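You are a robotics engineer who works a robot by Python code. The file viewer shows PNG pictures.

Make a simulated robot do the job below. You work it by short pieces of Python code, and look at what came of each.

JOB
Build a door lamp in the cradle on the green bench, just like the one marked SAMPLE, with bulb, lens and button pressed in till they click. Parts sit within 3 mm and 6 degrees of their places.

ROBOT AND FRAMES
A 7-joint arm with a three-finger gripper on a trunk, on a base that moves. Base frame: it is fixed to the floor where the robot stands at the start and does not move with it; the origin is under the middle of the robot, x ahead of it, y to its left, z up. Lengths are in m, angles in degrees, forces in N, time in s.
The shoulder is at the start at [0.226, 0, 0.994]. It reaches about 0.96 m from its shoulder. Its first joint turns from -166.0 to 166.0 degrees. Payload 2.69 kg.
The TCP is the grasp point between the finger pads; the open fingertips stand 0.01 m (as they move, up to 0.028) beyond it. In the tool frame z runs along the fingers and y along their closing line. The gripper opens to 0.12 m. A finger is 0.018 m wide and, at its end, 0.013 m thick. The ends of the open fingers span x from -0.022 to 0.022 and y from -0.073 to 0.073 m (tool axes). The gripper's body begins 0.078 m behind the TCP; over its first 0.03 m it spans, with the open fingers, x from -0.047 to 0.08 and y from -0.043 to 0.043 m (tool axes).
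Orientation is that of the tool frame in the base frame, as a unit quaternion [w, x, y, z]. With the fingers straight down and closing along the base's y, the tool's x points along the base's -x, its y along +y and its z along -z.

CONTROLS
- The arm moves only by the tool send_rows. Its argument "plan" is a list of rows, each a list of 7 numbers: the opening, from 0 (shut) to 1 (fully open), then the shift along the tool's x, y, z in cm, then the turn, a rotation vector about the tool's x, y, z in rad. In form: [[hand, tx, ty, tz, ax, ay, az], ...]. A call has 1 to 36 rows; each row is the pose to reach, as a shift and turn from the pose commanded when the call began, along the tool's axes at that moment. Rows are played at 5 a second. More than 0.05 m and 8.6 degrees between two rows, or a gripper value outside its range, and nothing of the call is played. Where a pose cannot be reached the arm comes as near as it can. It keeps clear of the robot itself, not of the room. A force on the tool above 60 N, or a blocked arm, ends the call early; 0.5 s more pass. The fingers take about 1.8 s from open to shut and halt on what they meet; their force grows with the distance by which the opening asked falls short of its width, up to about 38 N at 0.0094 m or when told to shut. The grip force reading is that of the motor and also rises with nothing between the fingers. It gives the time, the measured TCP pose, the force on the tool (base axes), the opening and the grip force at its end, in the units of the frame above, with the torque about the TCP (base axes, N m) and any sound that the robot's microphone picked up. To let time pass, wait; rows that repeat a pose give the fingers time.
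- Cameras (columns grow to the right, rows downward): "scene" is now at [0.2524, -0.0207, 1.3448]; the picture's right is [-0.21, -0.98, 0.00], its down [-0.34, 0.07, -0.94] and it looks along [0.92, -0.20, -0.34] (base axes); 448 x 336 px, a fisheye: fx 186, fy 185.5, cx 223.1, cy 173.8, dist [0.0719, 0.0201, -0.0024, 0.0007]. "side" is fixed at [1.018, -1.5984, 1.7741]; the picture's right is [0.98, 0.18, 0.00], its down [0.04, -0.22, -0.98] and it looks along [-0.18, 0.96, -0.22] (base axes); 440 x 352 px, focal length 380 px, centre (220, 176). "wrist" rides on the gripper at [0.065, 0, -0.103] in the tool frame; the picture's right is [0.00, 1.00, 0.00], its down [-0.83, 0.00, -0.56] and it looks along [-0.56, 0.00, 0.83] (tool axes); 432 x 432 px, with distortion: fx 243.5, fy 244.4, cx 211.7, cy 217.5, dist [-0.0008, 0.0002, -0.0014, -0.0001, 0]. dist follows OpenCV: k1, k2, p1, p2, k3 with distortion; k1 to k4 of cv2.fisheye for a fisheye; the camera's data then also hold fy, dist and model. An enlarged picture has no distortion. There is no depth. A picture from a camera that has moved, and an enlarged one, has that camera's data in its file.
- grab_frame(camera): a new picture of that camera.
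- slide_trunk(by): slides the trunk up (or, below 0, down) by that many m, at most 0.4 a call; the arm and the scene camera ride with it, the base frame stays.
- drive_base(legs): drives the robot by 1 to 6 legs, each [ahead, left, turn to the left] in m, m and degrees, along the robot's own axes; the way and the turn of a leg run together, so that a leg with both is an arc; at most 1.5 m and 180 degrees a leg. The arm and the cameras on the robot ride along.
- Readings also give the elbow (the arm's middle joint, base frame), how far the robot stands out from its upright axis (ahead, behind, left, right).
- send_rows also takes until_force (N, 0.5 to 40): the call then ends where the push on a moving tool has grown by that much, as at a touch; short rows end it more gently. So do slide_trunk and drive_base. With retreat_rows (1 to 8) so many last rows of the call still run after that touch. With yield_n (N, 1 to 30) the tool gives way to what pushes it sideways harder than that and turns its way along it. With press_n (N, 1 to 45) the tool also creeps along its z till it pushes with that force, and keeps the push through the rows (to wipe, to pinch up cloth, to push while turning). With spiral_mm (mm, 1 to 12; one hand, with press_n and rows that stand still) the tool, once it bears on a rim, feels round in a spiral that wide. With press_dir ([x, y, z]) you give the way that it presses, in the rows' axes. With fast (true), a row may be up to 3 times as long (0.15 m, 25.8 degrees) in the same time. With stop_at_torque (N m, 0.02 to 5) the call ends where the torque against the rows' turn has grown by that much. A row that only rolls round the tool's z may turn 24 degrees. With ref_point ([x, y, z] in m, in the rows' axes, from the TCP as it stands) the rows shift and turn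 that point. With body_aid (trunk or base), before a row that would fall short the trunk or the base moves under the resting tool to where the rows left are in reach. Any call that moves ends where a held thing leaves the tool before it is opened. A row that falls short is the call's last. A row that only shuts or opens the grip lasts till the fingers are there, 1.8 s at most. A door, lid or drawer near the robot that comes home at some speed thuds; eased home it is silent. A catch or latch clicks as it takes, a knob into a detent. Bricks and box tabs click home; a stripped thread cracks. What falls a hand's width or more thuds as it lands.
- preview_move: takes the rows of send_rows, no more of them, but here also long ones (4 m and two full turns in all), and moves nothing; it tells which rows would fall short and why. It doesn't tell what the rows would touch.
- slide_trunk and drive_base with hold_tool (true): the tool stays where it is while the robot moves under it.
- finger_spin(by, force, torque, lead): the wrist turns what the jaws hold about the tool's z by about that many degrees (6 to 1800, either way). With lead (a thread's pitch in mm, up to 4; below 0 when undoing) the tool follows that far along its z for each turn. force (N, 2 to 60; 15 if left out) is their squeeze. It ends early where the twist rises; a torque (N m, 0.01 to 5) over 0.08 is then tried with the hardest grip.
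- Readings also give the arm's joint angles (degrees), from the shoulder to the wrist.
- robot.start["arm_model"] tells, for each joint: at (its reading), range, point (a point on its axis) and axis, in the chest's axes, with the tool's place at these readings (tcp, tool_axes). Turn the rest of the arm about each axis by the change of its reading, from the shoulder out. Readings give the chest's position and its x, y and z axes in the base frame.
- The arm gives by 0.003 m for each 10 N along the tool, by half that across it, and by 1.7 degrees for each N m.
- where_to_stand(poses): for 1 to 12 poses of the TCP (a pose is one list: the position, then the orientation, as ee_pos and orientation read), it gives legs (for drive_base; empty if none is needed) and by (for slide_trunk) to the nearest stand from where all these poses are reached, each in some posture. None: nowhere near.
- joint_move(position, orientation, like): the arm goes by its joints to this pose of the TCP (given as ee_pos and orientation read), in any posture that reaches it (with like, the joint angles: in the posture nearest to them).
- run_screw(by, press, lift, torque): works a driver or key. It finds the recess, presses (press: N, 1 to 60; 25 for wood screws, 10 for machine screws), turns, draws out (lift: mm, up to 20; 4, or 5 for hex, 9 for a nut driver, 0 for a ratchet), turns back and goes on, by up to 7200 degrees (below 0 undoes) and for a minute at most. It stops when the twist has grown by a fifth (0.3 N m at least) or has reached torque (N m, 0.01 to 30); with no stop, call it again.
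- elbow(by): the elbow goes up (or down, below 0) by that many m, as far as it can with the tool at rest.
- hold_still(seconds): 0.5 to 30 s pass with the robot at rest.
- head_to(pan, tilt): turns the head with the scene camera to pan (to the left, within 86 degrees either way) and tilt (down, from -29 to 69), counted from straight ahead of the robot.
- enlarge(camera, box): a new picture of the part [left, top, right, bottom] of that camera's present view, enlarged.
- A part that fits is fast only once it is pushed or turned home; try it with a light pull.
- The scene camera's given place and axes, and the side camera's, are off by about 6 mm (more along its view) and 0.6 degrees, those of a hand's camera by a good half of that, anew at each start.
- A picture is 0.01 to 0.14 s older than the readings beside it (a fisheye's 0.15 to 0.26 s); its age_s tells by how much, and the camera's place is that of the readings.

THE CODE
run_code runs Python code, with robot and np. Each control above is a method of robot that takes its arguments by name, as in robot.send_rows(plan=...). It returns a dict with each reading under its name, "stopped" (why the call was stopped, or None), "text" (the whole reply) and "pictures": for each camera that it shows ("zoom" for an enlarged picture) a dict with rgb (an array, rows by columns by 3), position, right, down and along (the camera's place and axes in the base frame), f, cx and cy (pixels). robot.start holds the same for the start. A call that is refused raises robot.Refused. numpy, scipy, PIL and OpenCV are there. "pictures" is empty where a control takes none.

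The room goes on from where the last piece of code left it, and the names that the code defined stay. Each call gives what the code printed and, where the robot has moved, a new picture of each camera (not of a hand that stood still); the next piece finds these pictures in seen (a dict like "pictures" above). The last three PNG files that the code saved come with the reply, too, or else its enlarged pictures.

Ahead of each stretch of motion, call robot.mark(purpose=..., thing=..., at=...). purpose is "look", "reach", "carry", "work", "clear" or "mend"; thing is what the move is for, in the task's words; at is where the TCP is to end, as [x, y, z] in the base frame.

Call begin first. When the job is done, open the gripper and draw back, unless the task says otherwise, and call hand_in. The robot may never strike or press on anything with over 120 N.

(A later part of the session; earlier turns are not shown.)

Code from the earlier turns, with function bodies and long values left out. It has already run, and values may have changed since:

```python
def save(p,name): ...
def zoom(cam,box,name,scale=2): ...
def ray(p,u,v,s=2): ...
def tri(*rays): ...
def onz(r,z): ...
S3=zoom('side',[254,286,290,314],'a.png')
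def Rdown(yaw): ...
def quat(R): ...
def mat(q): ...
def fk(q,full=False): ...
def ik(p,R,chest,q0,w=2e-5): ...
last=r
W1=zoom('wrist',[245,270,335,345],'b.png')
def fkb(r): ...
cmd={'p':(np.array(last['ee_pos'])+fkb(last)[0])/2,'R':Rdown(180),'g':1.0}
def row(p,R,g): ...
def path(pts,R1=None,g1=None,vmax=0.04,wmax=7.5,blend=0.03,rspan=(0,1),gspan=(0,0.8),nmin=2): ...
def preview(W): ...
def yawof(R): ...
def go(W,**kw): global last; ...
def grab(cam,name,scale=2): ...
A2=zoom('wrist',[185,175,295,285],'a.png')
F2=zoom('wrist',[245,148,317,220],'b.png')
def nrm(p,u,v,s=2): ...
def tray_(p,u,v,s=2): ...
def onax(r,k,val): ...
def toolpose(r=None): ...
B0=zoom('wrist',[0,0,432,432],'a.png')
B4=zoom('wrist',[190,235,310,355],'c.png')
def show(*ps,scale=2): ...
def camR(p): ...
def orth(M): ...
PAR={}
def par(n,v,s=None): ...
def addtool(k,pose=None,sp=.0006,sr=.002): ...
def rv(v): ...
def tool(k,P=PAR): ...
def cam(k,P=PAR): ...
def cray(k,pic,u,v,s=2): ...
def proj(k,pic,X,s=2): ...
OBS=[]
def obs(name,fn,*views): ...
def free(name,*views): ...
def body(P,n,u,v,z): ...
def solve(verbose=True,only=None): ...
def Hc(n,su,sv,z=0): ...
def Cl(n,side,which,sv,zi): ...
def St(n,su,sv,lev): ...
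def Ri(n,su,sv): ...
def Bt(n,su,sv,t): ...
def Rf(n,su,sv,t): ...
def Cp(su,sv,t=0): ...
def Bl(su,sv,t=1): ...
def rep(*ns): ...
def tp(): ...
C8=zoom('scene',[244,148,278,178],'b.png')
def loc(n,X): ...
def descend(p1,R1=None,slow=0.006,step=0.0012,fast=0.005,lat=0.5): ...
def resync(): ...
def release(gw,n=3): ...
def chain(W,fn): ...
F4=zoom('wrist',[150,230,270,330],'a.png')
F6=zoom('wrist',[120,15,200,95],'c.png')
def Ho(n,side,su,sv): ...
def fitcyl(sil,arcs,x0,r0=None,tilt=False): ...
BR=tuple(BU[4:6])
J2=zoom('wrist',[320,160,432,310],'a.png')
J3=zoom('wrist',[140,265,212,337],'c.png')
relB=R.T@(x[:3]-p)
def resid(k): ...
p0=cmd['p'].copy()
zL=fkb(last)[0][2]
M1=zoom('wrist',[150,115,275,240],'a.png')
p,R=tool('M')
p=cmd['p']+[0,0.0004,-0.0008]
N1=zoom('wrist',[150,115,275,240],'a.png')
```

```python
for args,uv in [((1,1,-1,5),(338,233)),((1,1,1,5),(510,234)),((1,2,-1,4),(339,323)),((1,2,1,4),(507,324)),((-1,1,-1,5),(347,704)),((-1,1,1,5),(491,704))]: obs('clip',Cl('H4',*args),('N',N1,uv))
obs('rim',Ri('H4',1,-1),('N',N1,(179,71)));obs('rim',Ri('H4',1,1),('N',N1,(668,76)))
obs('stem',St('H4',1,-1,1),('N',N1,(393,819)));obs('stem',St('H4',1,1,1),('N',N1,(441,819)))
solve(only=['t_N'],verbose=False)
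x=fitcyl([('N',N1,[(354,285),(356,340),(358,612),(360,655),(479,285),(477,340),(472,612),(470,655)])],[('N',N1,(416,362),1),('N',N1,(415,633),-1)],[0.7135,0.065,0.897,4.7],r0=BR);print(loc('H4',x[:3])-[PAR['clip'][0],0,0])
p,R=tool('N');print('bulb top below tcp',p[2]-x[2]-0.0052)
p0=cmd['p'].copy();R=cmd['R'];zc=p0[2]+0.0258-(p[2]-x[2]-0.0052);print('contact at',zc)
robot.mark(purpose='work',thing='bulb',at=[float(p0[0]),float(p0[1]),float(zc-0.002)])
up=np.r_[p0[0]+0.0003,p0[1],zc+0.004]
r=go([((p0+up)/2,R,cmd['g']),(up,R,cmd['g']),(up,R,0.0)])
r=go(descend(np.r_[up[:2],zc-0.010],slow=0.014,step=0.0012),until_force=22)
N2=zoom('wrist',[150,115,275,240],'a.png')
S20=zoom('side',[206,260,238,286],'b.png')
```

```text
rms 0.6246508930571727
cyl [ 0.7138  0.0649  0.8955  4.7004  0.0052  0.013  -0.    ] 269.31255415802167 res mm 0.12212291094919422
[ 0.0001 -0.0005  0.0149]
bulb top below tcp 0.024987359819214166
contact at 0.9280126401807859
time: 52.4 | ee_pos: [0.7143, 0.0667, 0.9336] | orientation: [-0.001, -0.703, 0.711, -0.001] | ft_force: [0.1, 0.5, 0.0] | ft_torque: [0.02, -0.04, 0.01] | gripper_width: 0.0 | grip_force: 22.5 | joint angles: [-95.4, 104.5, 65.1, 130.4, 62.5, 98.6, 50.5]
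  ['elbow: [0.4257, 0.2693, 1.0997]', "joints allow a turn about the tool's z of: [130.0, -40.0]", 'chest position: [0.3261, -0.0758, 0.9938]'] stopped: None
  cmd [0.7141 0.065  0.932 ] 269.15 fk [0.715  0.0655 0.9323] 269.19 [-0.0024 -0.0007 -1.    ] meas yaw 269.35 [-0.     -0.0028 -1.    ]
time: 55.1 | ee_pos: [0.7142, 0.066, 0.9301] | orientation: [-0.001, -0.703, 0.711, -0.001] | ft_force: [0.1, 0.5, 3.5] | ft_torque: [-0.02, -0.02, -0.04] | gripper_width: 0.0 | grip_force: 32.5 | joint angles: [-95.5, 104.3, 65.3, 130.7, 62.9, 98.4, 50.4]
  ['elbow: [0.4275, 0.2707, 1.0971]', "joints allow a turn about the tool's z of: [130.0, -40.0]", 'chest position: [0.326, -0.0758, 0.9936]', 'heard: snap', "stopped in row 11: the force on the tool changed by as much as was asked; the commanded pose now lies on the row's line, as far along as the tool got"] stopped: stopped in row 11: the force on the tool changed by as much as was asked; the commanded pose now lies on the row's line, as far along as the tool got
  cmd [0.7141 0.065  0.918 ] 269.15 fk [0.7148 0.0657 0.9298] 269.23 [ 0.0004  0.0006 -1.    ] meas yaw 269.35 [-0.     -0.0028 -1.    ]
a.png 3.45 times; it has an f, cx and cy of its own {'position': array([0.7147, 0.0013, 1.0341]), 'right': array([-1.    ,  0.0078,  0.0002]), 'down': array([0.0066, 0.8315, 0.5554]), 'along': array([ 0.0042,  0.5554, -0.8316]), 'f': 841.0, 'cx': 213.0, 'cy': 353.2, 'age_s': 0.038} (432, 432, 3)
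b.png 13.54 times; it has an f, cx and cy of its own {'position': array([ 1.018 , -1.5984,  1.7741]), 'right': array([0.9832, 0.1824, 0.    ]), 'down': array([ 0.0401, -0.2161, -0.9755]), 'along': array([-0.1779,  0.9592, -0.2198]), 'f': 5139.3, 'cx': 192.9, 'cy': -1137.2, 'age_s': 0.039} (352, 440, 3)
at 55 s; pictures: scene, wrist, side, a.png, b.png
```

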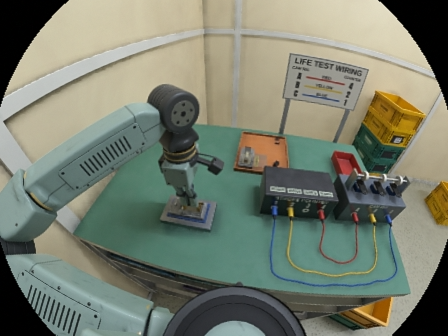

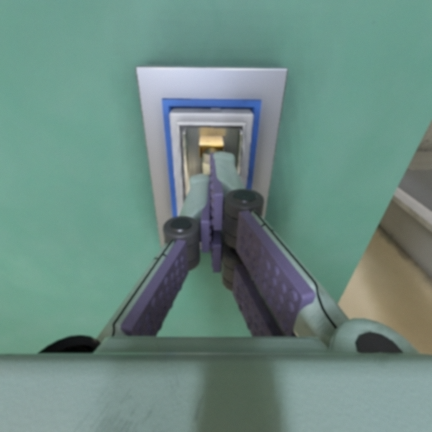

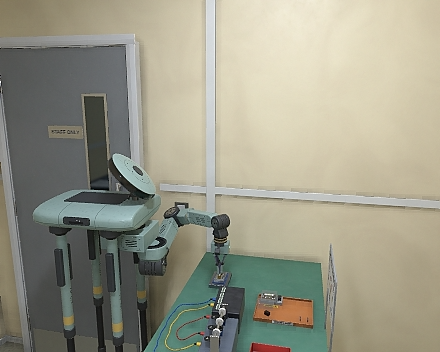

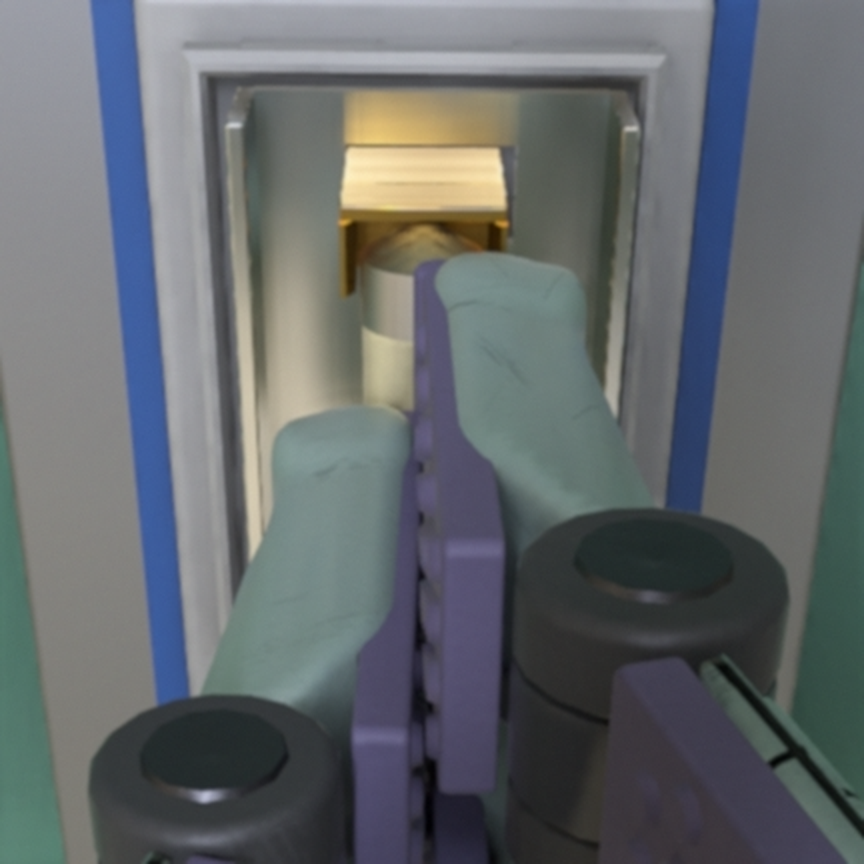

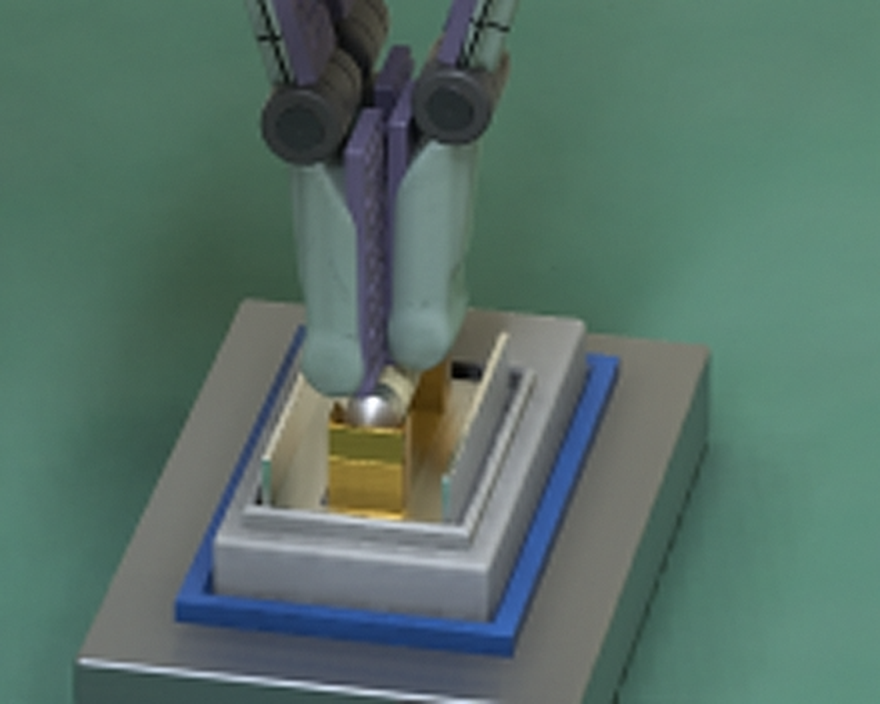

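```python
par('LN',[0.947,-0.11,0.854,np.radians(177.6)]);par('ld',[.034,.023,.0255])
def Ln(n,su,sv,t): return lambda P:body(P,n,su*P['ld'][0],sv*P['ld'][1],t*P['ld'][2])
obs('ln',Ln('LN',1,-1,0),('s',S3,(78,556),4),('B',B0,(735,477),3));obs('ln',Ln('LN',-1,-1,0),('s',S3,(464,609),4),('J',J2,(757,79),4),('A',F2,(162,255),4),('1',W1,(415,295),3))
obs('ln',Ln('LN',1,-1,1),('s',S3,(80,430),4),('F',F4,(565,745),4),('B',B0,(772,524),3));obs('ln',Ln('LN',-1,-1,1),('c1',C8,(556,311),3),('A',F2,(216,383),4),('1',W1,(446,392),3))
obs('ln',Ln('LN',1,1,1),('s',S3,(115,295),4),('F',F4,(270,706),4));obs('ln',Ln('LN',-1,1,1),('s',S3,(489,341),4),('c1',C8,(322,283),3),('J',J2,(706,556),4),('A',A2,(452,367),4),('B',B4,(522,374),4),('F',F4,(365,402),4))
obs('ln',Ln('LN',-1,1,0),('J',J2,(574,420),4),('B',B4,(485,197),4),('F',F4,(388,266),4))
obs('tr',lambda P:P['tr_pp'],('J',J3,(229,366),3),('F',F6,(409,207),3));obs('hs',Hc('HS',-1,-1),('J',J2,(335,482),4))
solve(only=['LN','ld','t_J','t_F','tr_pp']);rep('LN','ld','t_J','t_F','HS')
print([loc('HS',Ln('LN',su,1,0)(PAR)) for su in (1,-1)])
cmd['p'][2]=0.929;p=cmd['p'].copy()
g=np.r_[PAR['LN'][:2],0.925];yl=np.degrees(PAR['LN'][3])+90
W=path([[p[0],p[1],1.01],[g[0],g[1],1.01],g],Rdown(yl),0.082/0.12,blend=0.06,vmax=0.036,gspan=(0.05,0.7));print(len(W));preview(W)
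```

```text
rms 0.6375892983414152
  out fing T (625, 475) [-1.3  4.6]
  out clip B (593, 428) [-4.1  0.7]
  out bt s (249, 455) [-4.1  0.8]
  out hc c1 (707, 258) [-2.7  6.9]
  out hc c1 (165, 383) [-2.1  8.6]
  out hc s (285, 488) [ 2.  -9.6]
  out rf c1 (599, 264) [2.5 9. ]
  out rf c1 (548, 428) [0.8 9. ]
  out ln F (388, 266) [-13.2  -2.8]
LN [ 0.9472 -0.111   0.8552  3.0991] 177.57
ld [0.0336 0.0228 0.0243] 
t_J [-0.0012 -0.0001 -0.0001 -0.0004  0.0005  0.0006] 
t_F [-0.0004  0.0001 -0.      0.0005 -0.0005 -0.0011] 
HS [ 0.9708 -0.0633  0.8675  3.0996] 177.59
[array([ 0.0552, -0.0259, -0.0122]), array([-0.0121, -0.0259, -0.0122])]
16
every row is in reach
at 55 s; pictures: scene, wrist, side
```

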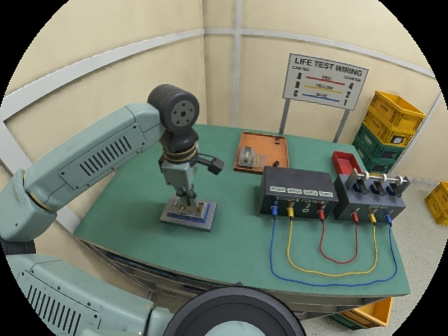

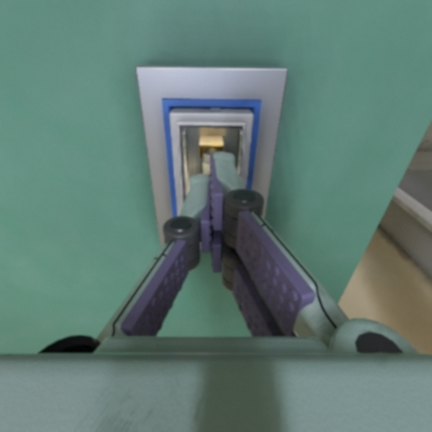

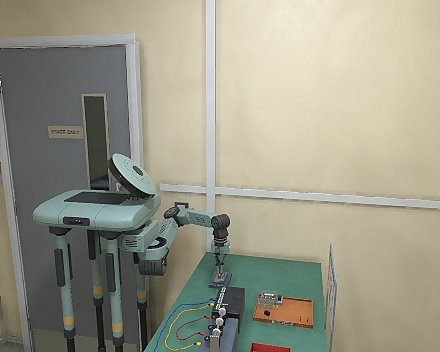

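```python
robot.mark(purpose='reach',thing='lens',at=list(map(float,g)))
r=go(W);addtool('O',tp(),sp=0.001)
O1=zoom('wrist',[135,100,295,260],'a.png')
O2=zoom('wrist',[150,35,230,115],'b.png')
S21=zoom('side',[206,260,238,286],'c.png')
```

```text
time: 58.7 | ee_pos: [0.9487, -0.1117, 0.9258] | orientation: [0.003, -0.692, 0.722, -0.001] | ft_force: [-0.2, -0.3, 0.4] | ft_torque: [-0.02, 0.05, 0.02] | gripper_width: 0.0819 | grip_force: 0.0 | joint angles: [-44.9, 109.0, 83.3, 92.5, 70.9, 95.6, 42.7]
  ['elbow: [0.6909, 0.141, 1.1144]', "joints allow a turn about the tool's z of: [130.0, -220.0]", 'chest position: [0.3261, -0.0758, 0.9933]'] stopped: None
  cmd [ 0.9472 -0.111   0.925 ] 267.57 fk [ 0.9482 -0.1111  0.9251] 267.66 [ 0.0025  0.0042 -1.    ] meas yaw 267.57 [ 0.0057  0.0027 -1.    ]
a.png 2.70 times; it has an f, cx and cy of its own {'position': array([ 0.9448, -0.1749,  1.0284]), 'right': array([-0.9994,  0.0359, -0.0036]), 'down': array([0.0277, 0.8285, 0.5593]), 'along': array([ 0.023 ,  0.5588, -0.8289]), 'f': 657.1, 'cx': 206.9, 'cy': 316.4, 'age_s': 0.039} (432, 432, 3)
b.png 5.41 times; it has an f, cx and cy of its own {'position': array([ 0.9448, -0.1749,  1.0284]), 'right': array([-0.9994,  0.0359, -0.0036]), 'down': array([0.0277, 0.8285, 0.5593]), 'along': array([ 0.023 ,  0.5588, -0.8289]), 'f': 1316.2, 'cx': 333.1, 'cy': 981.5, 'age_s': 0.039} (432, 432, 3)
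c.png 13.54 times; it has an f, cx and cy of its own {'position': array([ 1.018 , -1.5984,  1.7741]), 'right': array([0.9832, 0.1824, 0.    ]), 'down': array([ 0.0401, -0.2161, -0.9755]), 'along': array([-0.1779,  0.9592, -0.2198]), 'f': 5139.3, 'cx': 192.9, 'cy': -1137.2, 'age_s': 0.041} (352, 440, 3)
at 59 s; pictures: scene, wrist, side, a.png, b.png, c.png
```

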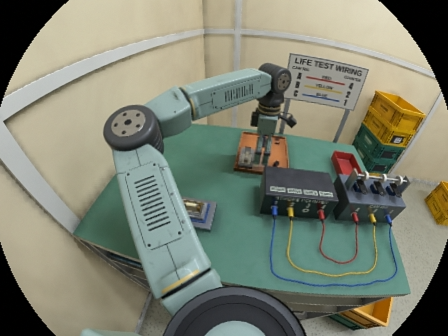

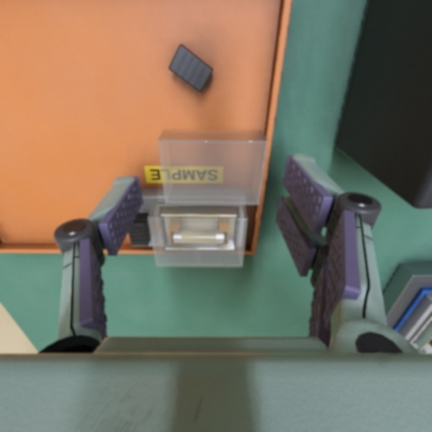

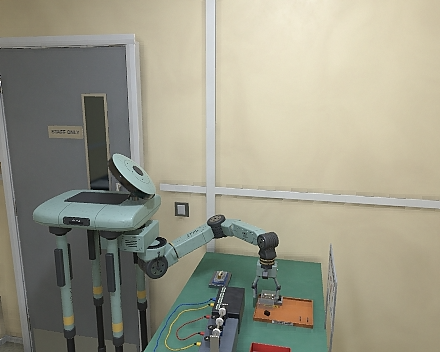

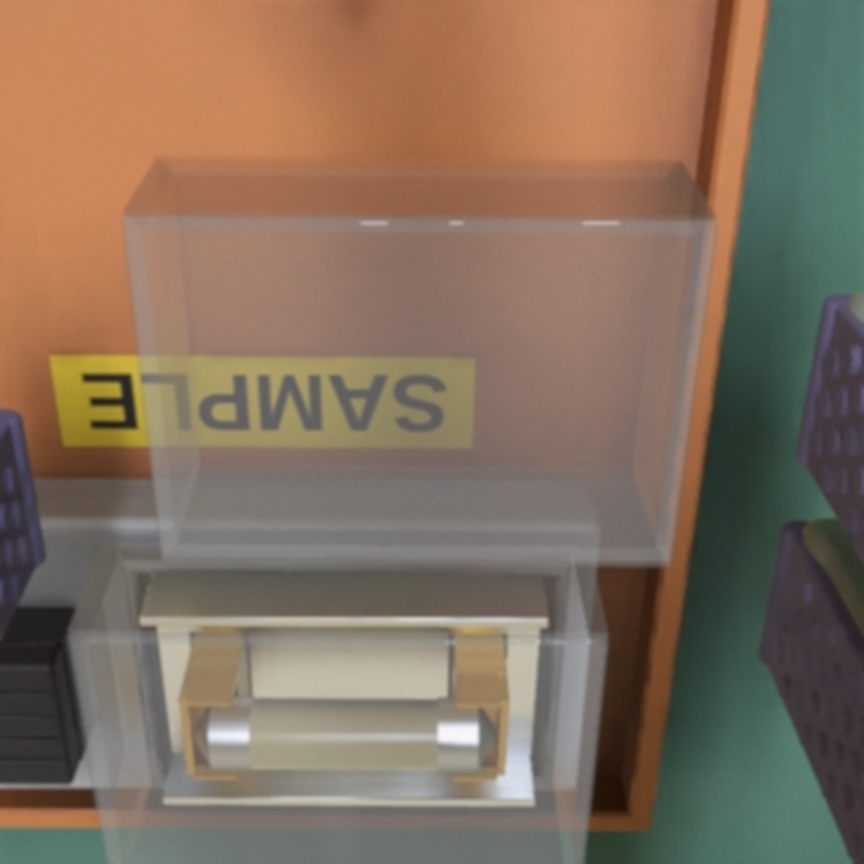

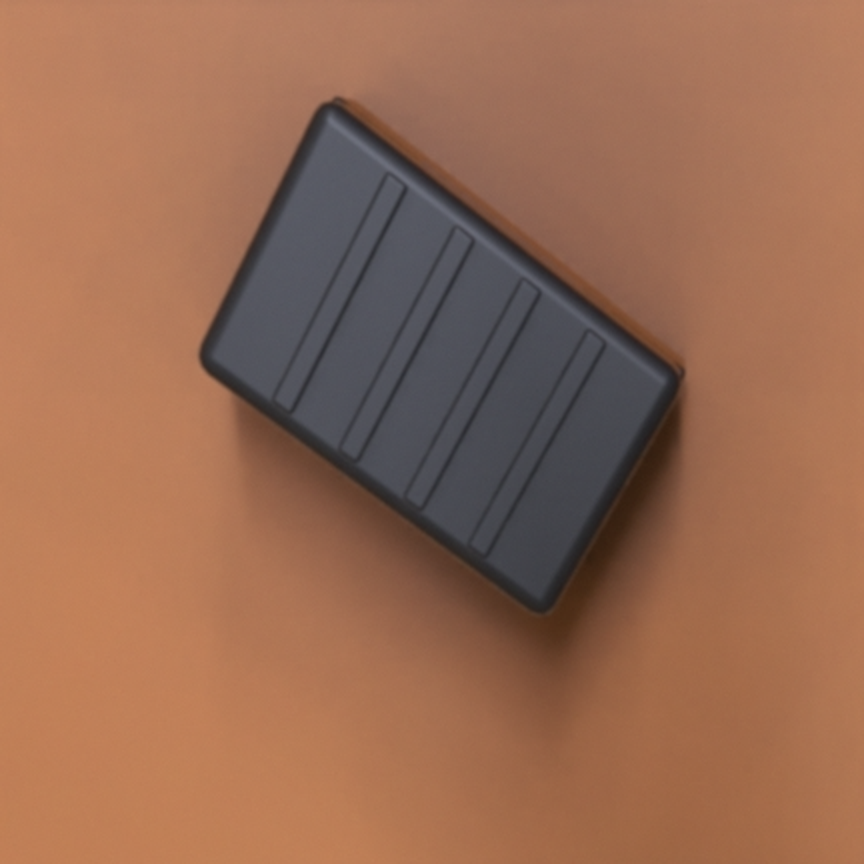

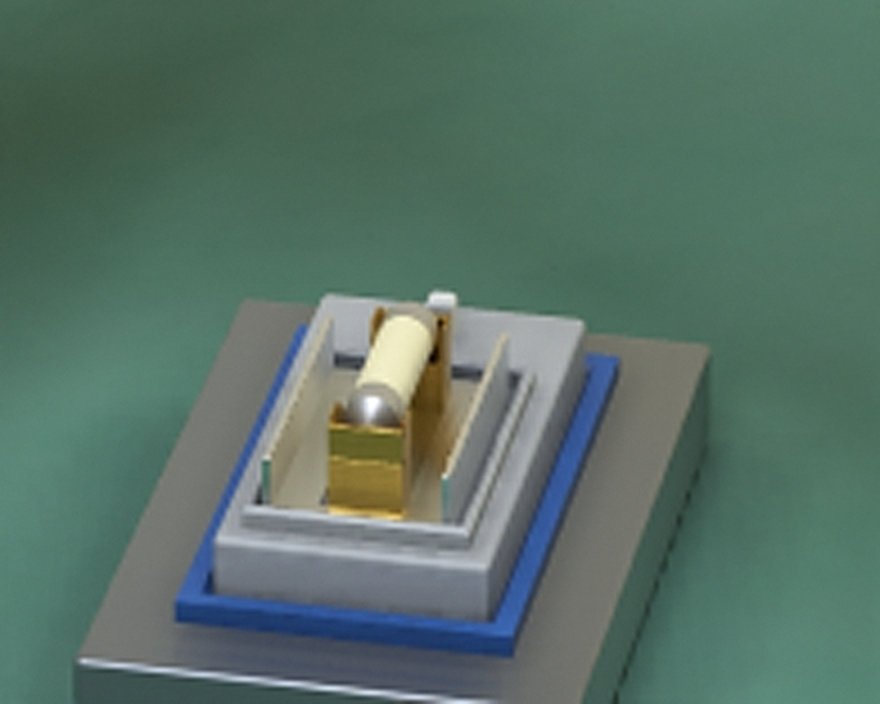

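```python
OBS[:]=[o for o in OBS if o[4]!=(388,266)]
for a,uv in [((-1,-1,0),(156,158)),((1,-1,0),(684,162)),((-1,-1,1),(123,213)),((1,-1,1),(716,216)),((1,1,1),(670,567)),((-1,1,1),(162,562))]: obs('ln',Ln('LN',*a),('O',O1,uv,3))
obs('tr',lambda P:P['tr_mp'],('O',O1,(651,831),3))
for a,uv in [((1,1,1),(323,94)),((1,-1,1),(194,363)),((-1,-1,1),(546,621)),((-1,1,1),(686,375))]: obs('bt',Bt('BT',*a),('O',O2,uv,5))
solve(only=['LN','ld','t_O','BT','bd','tr_mp'],verbose=False);resid('O');rep('LN','ld','t_O','BT','bd')
p,R=tool('O');d=PAR['LN'][:3]-p;print(d,yawof(R))
g=np.r_[cmd['p'][:2]+d[:2]+[0,-0.0005],0.893];print(g)
assert np.abs(d[:2]).max()<0.004
robot.mark(purpose='reach',thing='lens',at=list(map(float,g)))
W=path([g],None,0.078/0.12,vmax=0.012,gspan=(0.5,1));R=cmd['R']
W+=[(g,R,w/0.12) for w in (0.072,0.066,0.060,0.060)]
r=go(W);addtool('P',tp(),sp=0.001)
P1=zoom('wrist',[120,115,304,299],'a.png')
S22=zoom('side',[248,280,296,320],'b.png')
```

```text
rms 0.6217335978117329
ln (156, 158) [ 0.3 -0.3]; ln (684, 162) [-2.7 -0.5]; ln (123, 213) [-2.   1.4]; ln (716, 216) [0.8 2.6]; ln (670, 567) [-0.2 -1.5]; ln (162, 562) [0.3 0.1]; tr (651, 831) [ 1.4 -1.3]; bt (323, 94) [2.5 0.7]; bt (194, 363) [ 1.8 -0.4]; bt (546, 621) [-0.4 -2.8]; bt (686, 375) [-0.6  0.2]; 
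LN [ 0.947  -0.111   0.8552  3.1005] 177.64
ld [0.0337 0.023  0.0243] 
t_O [-0.0008  0.     -0.0008 -0.0003 -0.     -0.0001] 
BT [ 0.9572 -0.1705  0.8543  5.6605] 324.32
bd [0.0108 0.0068 0.0145] 
[-0.0005  0.0003 -0.0697] 267.61274634125925
[ 0.9467 -0.1112  0.893 ]
time: 61.3 | ee_pos: [0.9464, -0.1107, 0.8942] | orientation: [0.001, -0.692, 0.722, -0.003] | ft_force: [-0.1, 0.7, -0.3] | mean force: [-0.06, -0.12, 0.01] | ft_torque: [-0.01, -0.02, 0.03] | gripper_width: 0.0681 | grip_force: 28.3 | joint angles: [-45.5, 106.6, 85.3, 94.9, 73.0, 92.8, 41.9]
  ['mean force: [-0.06, -0.12, 0.01]', 'elbow: [0.6945, 0.1439, 1.0997]', "joints allow a turn about the tool's z of: [130.0, -220.0]", 'chest position: [0.3261, -0.0758, 0.9933]'] stopped: None
  cmd [ 0.9467 -0.1112  0.893 ] 267.57 fk [ 0.9472 -0.1117  0.8931] 267.55 [ 0.0027 -0.0042 -1.    ] meas yaw 267.57 [ 0.0056 -0.0029 -1.    ]
a.png 2.34 times; it has an f, cx and cy of its own {'position': array([ 0.9444, -0.1752,  0.9977]), 'right': array([-0.9993,  0.0358, -0.0037]), 'down': array([0.0278, 0.833 , 0.5526]), 'along': array([ 0.023 ,  0.5521, -0.8335]), 'f': 570.9, 'cx': 215.1, 'cy': 240.0, 'age_s': 0.045} (432, 432, 3)
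b.png 8.80 times; it has an f, cx and cy of its own {'position': array([ 1.018 , -1.5984,  1.7741]), 'right': array([0.9832, 0.1824, 0.    ]), 'down': array([ 0.0401, -0.2161, -0.9755]), 'along': array([-0.1779,  0.9592, -0.2198]), 'f': 3340.5, 'cx': -237.6, 'cy': -915.2, 'age_s': 0.013} (352, 440, 3)
at 61 s; pictures: scene, wrist, side, a.png, b.png
```

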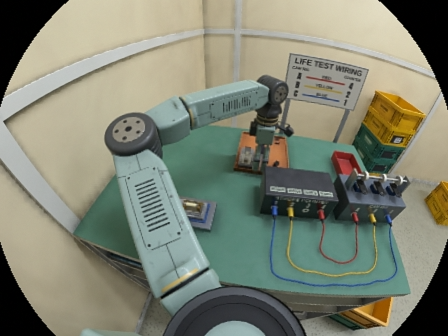

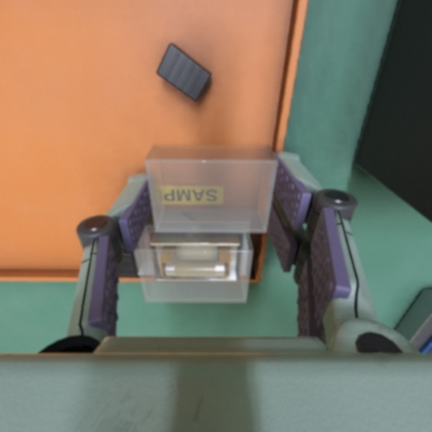

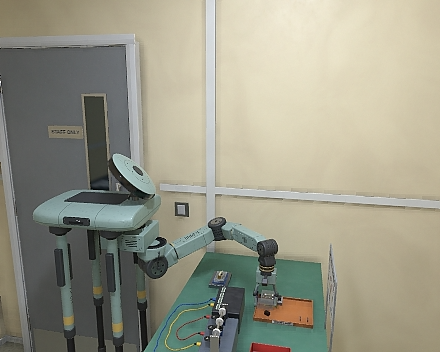

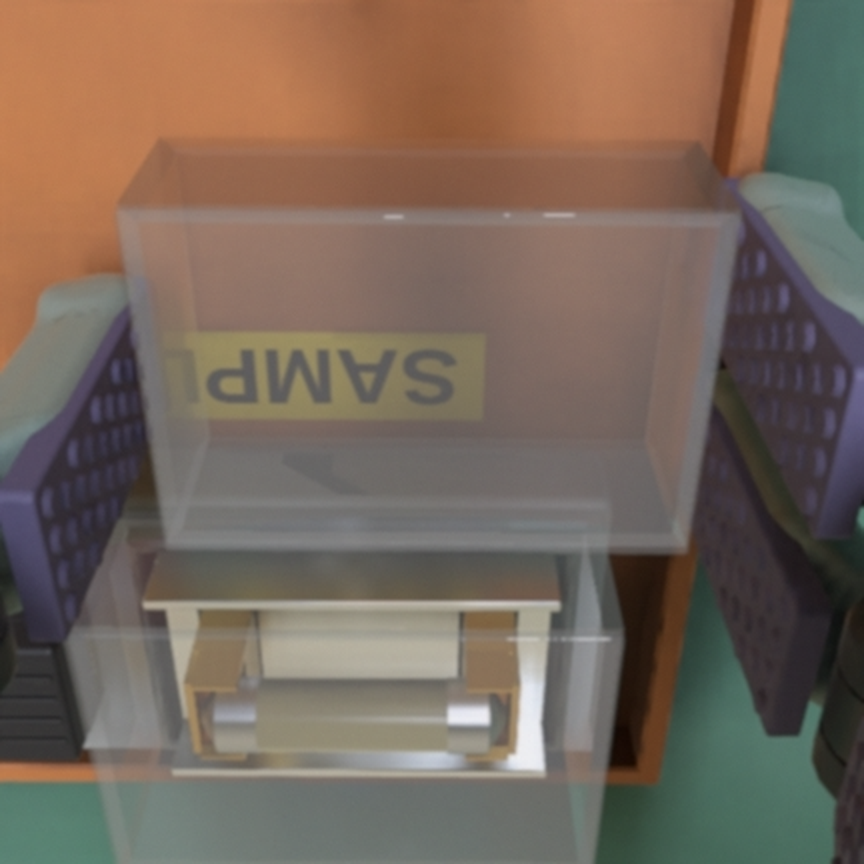

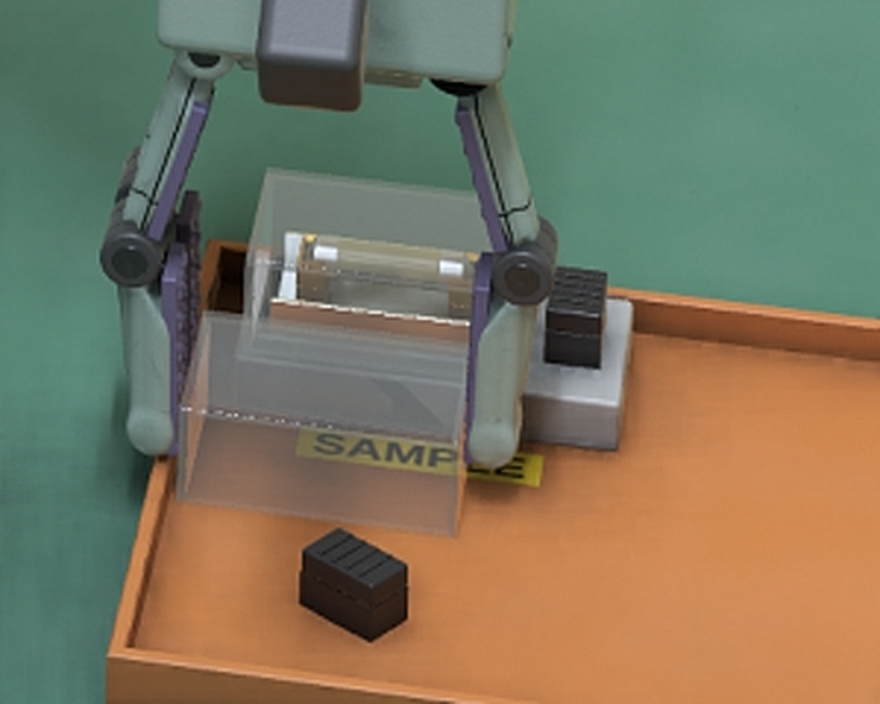

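```python
p=cmd['p'].copy();h=body(PAR,'H4',PAR['clip'][0],0,0)+[0.0006,-0.0004,0];h[2]=0.949
W=path([[p[0],p[1]-0.006,1.02],[h[0]+0.01,h[1]-0.01,1.02],h],Rdown(179.2),blend=0.06,vmax=0.034,rspan=(0.15,0.88))
pv=robot.preview_move(plan=[row(*w) for w in W]+[row(h-[0,0,0.04],Rdown(179.2),0.5)])['text'];print(len(W),pv)
assert 'every row' in pv
robot.mark(purpose='carry',thing='lens',at=list(map(float,h)))
r=go(W);addtool('Q',tp(),sp=0.0015)
Q1=zoom('wrist',[110,85,330,305],'a.png')
S23=zoom('side',[198,252,246,290],'b.png')
C18=zoom('scene',[165,180,222,232],'c.png')
```

```text
22 every row is in reach
time: 66.2 | ee_pos: [0.7132, 0.0649, 0.9498] | orientation: [-0.001, 0.005, 1.0, -0.001] | ft_force: [-1.2, -0.1, -1.1] | ft_torque: [0.0, -0.02, 0.01] | gripper_width: 0.0681 | grip_force: 28.2 | joint angles: [-95.2, 105.0, 62.9, 129.0, 60.7, 100.3, 140.4]
  ['elbow: [0.4267, 0.2701, 1.0981]', "joints allow a turn about the tool's z of: [40.0, -30.0]", 'chest position: [0.3261, -0.0758, 0.9938]'] stopped: None
  cmd [0.714  0.0646 0.949 ] 179.2 fk [0.714  0.0658 0.9484] 179.44 [-0.0023 -0.0032 -1.    ] meas yaw 179.43 [-0.002 -0.002 -1.   ]
a.png 1.96 times; it has an f, cx and cy of its own {'position': array([0.6488, 0.0668, 1.0521]), 'right': array([ 0.0061,  1.    , -0.004 ]), 'down': array([ 0.8321, -0.0029,  0.5547]), 'along': array([ 0.5547, -0.0067, -0.8321]), 'f': 477.6, 'cx': 199.6, 'cy': 259.3, 'age_s': 0.04} (432, 432, 3)
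b.png 9.17 times; it has an f, cx and cy of its own {'position': array([ 1.018 , -1.5984,  1.7741]), 'right': array([0.9832, 0.1824, 0.    ]), 'down': array([ 0.0401, -0.2161, -0.9755]), 'along': array([-0.1779,  0.9592, -0.2198]), 'f': 3479.7, 'cx': 201.7, 'cy': -694.8, 'age_s': 0.041} (352, 440, 3)
c.png 7.44 times; it has an f, cx and cy of its own {'position': array([ 0.4398, -0.0611,  1.3044]), 'right': array([ 0.172 , -0.9851,  0.    ]), 'down': array([-0.6965, -0.1216, -0.7072]), 'along': array([ 0.6967,  0.1216, -0.707 ]), 'f': 1384.6, 'cx': 455.7, 'cy': -28.1, 'age_s': 0.197} (448, 448, 3)
at 66 s; pictures: scene, wrist, side, a.png, b.png, c.png
```

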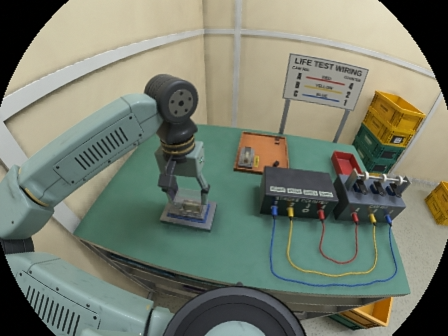

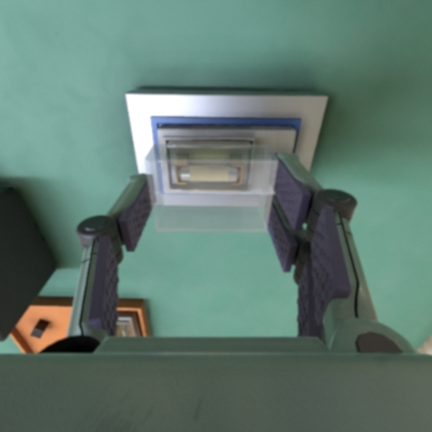

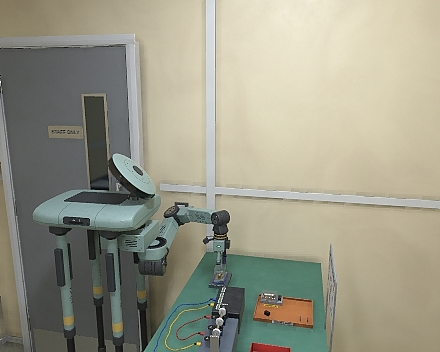

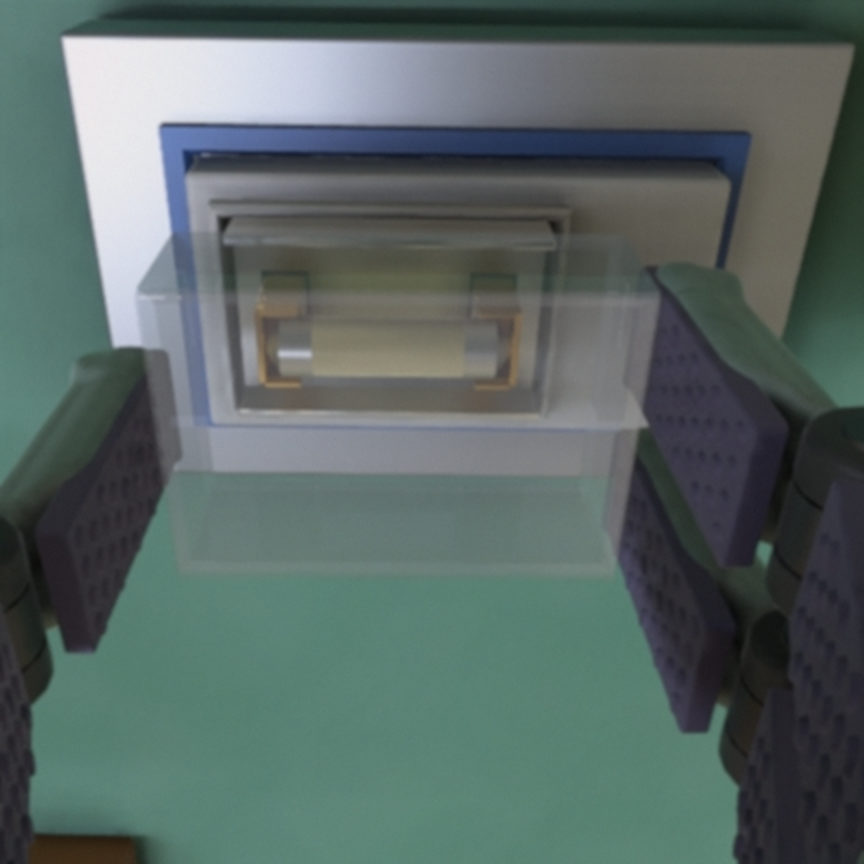

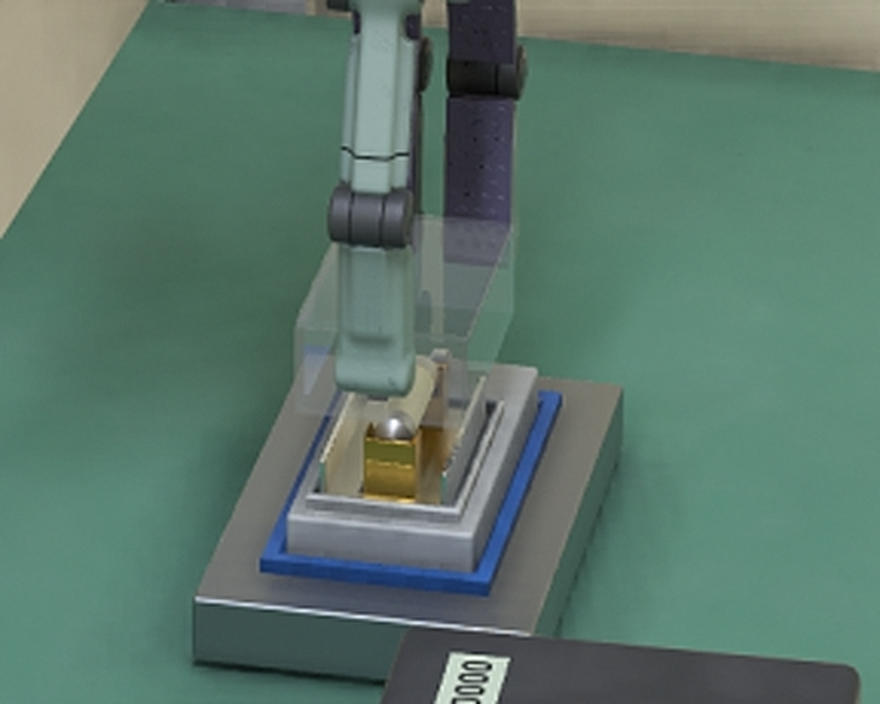

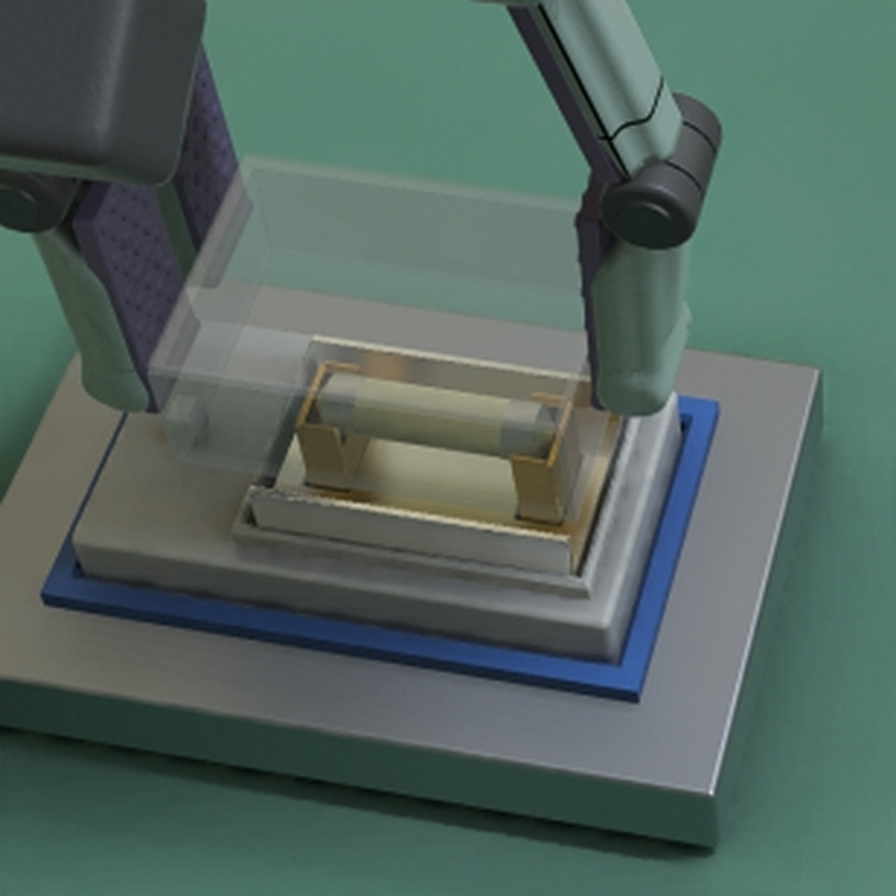

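```python
Q2=zoom('wrist',[140,110,290,260],'a.png')
obs('cp',Cp(1,1),('Q',Q1,(61,35),3));obs('cp',Cp(-1,1),('Q',Q1,(855,43),3));obs('bl',Bl(1,1),('Q',Q1,(160,126)));obs('bl',Bl(-1,1),('Q',Q1,(751,133)))
par('H5',PAR['H4'],[.0005,.0005,.0002,.005])
obs('hc',Hc('H5',1,1),('Q',Q1,(185,173),3));obs('hc',Hc('H5',-1,1),('Q',Q1,(731,179),3))
obs('rim',Ri('H5',1,1),('Q',Q1,(208,205)));obs('rim',Ri('H5',-1,1),('Q',Q1,(572,210)))
for args,uv in [((1,2,-1,4),(302,388)),((-1,2,-1,4),(473,390)),((1,1,-1,5),(261,386)),((-1,1,-1,5),(515,388))]: obs('clip',Cl('H5',*args),('Q',Q1,uv))
par('L2',[0.714,0.065,0.91,np.radians(269.3)])
for a,uv,uq in [((1,1,0),(160,138),(173,232)),((-1,1,0),(698,142),(624,235)),((1,1,1),(116,207),(136,290)),((-1,1,1),(740,211),(658,293)),((-1,-1,1),(687,555),(614,580)),((1,-1,1),(164,549),(177,576))]: obs('ln',Ln('L2',*a),('Q',P1,uv,3),('Q',Q1,uq,3))
solve(only=['t_Q','H5','L2'],verbose=False);resid('Q');rep('t_Q','H4','H5','L2')
p,R=tool('Q');relL=R.T@(PAR['L2'][:3]-p);print(p,R[:,2],relL,loc('H5',PAR['L2'][:3])-[PAR['clip'][0],0,0])
```

```text
a.png 2.88 times; it has an f, cx and cy of its own {'position': array([0.6488, 0.0668, 1.0521]), 'right': array([ 0.0061,  1.    , -0.004 ]), 'down': array([ 0.8321, -0.0029,  0.5547]), 'along': array([ 0.5547, -0.0067, -0.8321]), 'f': 700.9, 'cx': 206.4, 'cy': 308.7, 'age_s': 0.04} (432, 432, 3)
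rms 0.6253577501831022
cp (61, 35) [-2.2 -2.3]; cp (855, 43) [1.2 1.3]; bl (160, 126) [-2.4  0.8]; bl (751, 133) [2.1 2.1]; hc (185, 173) [0.5 3.2]; hc (731, 179) [-2.4  3.3]; rim (208, 205) [1.5 1.5]; rim (572, 210) [-1.9  0.5]; clip (302, 388) [-1.  -1.8]; clip (473, 390) [ 2.8 -2. ]; clip (261, 386) [-0.4 -2.5]; clip (515, 388) [ 1.2 -1.9]; ln (160, 138) [-1.1 -0.5]; ln (173, 232) [-0.6  0.1]; ln (698, 142) [ 0.4 -0.1]; ln (624, 235) [-0.4  0.8]; ln (116, 207) [-2.   0.4]; ln (136, 290) [-1.2  0.6]; ln (740, 211) [2.1 1.4]; ln (658, 293) [2.2 1.8]; ln (687, 555) [-1.5 -3.1]; ln (614, 580) [-1.1 -1.2]; ln (164, 549) [ 2.  -0.7]; ln (177, 576) [ 1.3 -0.2]; 
t_Q [-0.0012  0.001  -0.0013 -0.0001  0.0006 -0.0008] 
H4 [0.7135 0.0768 0.8806 4.698 ] 269.18
H5 [0.7143 0.0764 0.8808 4.698 ] 269.18
L2 [0.713  0.0662 0.9101 4.7008] 269.34
[0.7125 0.0665 0.9478] [-0.0028 -0.0027 -1.    ] [-0.0006 -0.0001  0.0377] [-0.0015  0.0011  0.0294]
at 66 s; pictures: a.png
```

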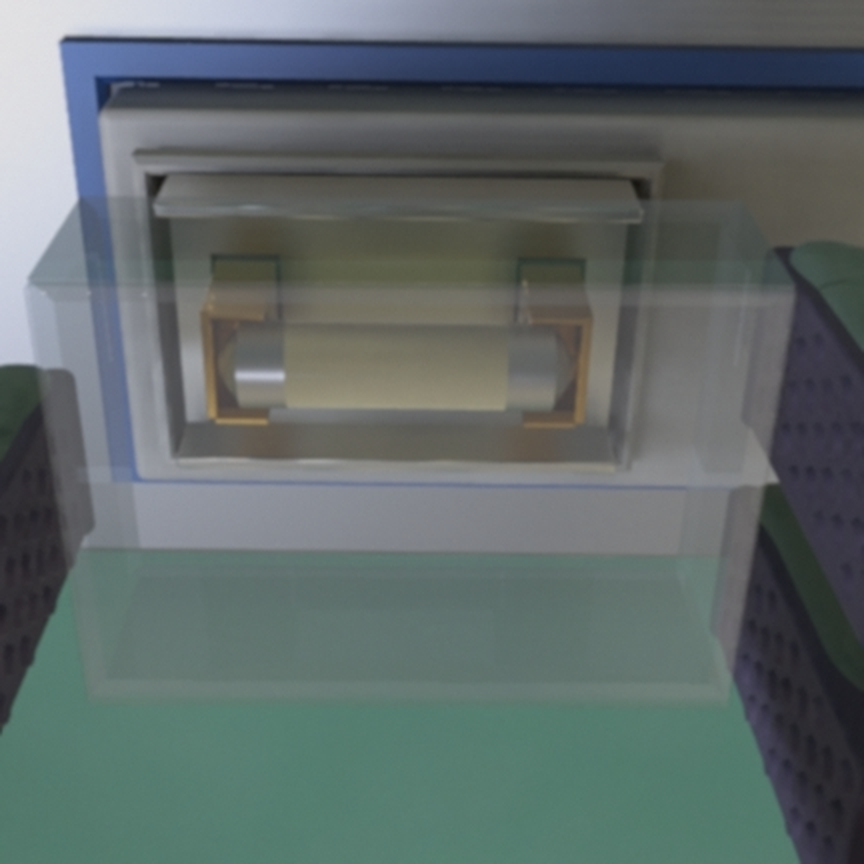

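```python
p0=cmd['p'].copy();zQ=fkb(last)[0][2]
t=p0+[0.0011,-0.0011,-0.033]
robot.mark(purpose='carry',thing='lens',at=[float(t[0]),float(t[1]),0.92])
r=go(descend(t,Rdown(179.05),slow=0.009,step=0.0012,lat=0.3),until_force=5)
addtool('R',tp(),sp=0.0015);print('went down',zQ-fkb(last)[0][2])
R1_=zoom('wrist',[110,85,330,305],'a.png')
S24=zoom('side',[204,258,240,288],'b.png')
C19=zoom('scene',[172,188,216,226],'c.png')
```

```text
time: 69.1 | ee_pos: [0.7144, 0.0636, 0.9212] | orientation: [-0.002, 0.009, 1.0, -0.001] | ft_force: [-1.7, -0.5, -1.1] | ft_torque: [-0.01, 0.11, 0.04] | gripper_width: 0.0681 | grip_force: 28.5 | joint angles: [-94.9, 103.0, 66.2, 131.2, 64.0, 98.6, 139.9]
  ['elbow: [0.4286, 0.2744, 1.0903]', "joints allow a turn about the tool's z of: [40.0, -50.0]", 'chest position: [0.326, -0.0758, 0.9938]', 'heard: snap', "stopped in row 12: the force on the tool changed by as much as was asked; the commanded pose now lies on the row's line, as far along as the tool got"] stopped: stopped in row 12: the force on the tool changed by as much as was asked; the commanded pose now lies on the row's line, as far along as the tool got
  cmd [0.7151 0.0635 0.916 ] 179.05 fk [0.7151 0.0645 0.9215] 179.06 [-0.0053 -0.0033 -1.    ] meas yaw 178.97 [-0.004 -0.002 -1.   ]
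went down 0.026908614094504957
a.png 1.96 times; it has an f, cx and cy of its own {'position': array([0.6511, 0.0665, 1.026 ]), 'right': array([ 0.0128,  0.9999, -0.0022]), 'down': array([ 0.8335, -0.0094,  0.5524]), 'along': array([ 0.5524, -0.009 , -0.8335]), 'f': 477.6, 'cx': 199.6, 'cy': 259.3, 'age_s': 0.04} (432, 432, 3)
b.png 11.73 times; it has an f, cx and cy of its own {'position': array([ 1.018 , -1.5984,  1.7741]), 'right': array([0.9832, 0.1824, 0.    ]), 'down': array([ 0.0401, -0.2161, -0.9755]), 'along': array([-0.1779,  0.9592, -0.2198]), 'f': 4454.0, 'cx': 196.5, 'cy': -962.1, 'age_s': 0.041} (352, 440, 3)
c.png 8.98 times; it has an f, cx and cy of its own {'position': array([ 0.4398, -0.0611,  1.3043]), 'right': array([ 0.172 , -0.9851,  0.    ]), 'down': array([-0.6964, -0.1216, -0.7073]), 'along': array([ 0.6967,  0.1216, -0.7069]), 'f': 1671.2, 'cx': 495.3, 'cy': -85.6, 'age_s': 0.197} (448, 448, 3)
at 69 s; pictures: scene, wrist, side, a.png, b.png, c.png
```

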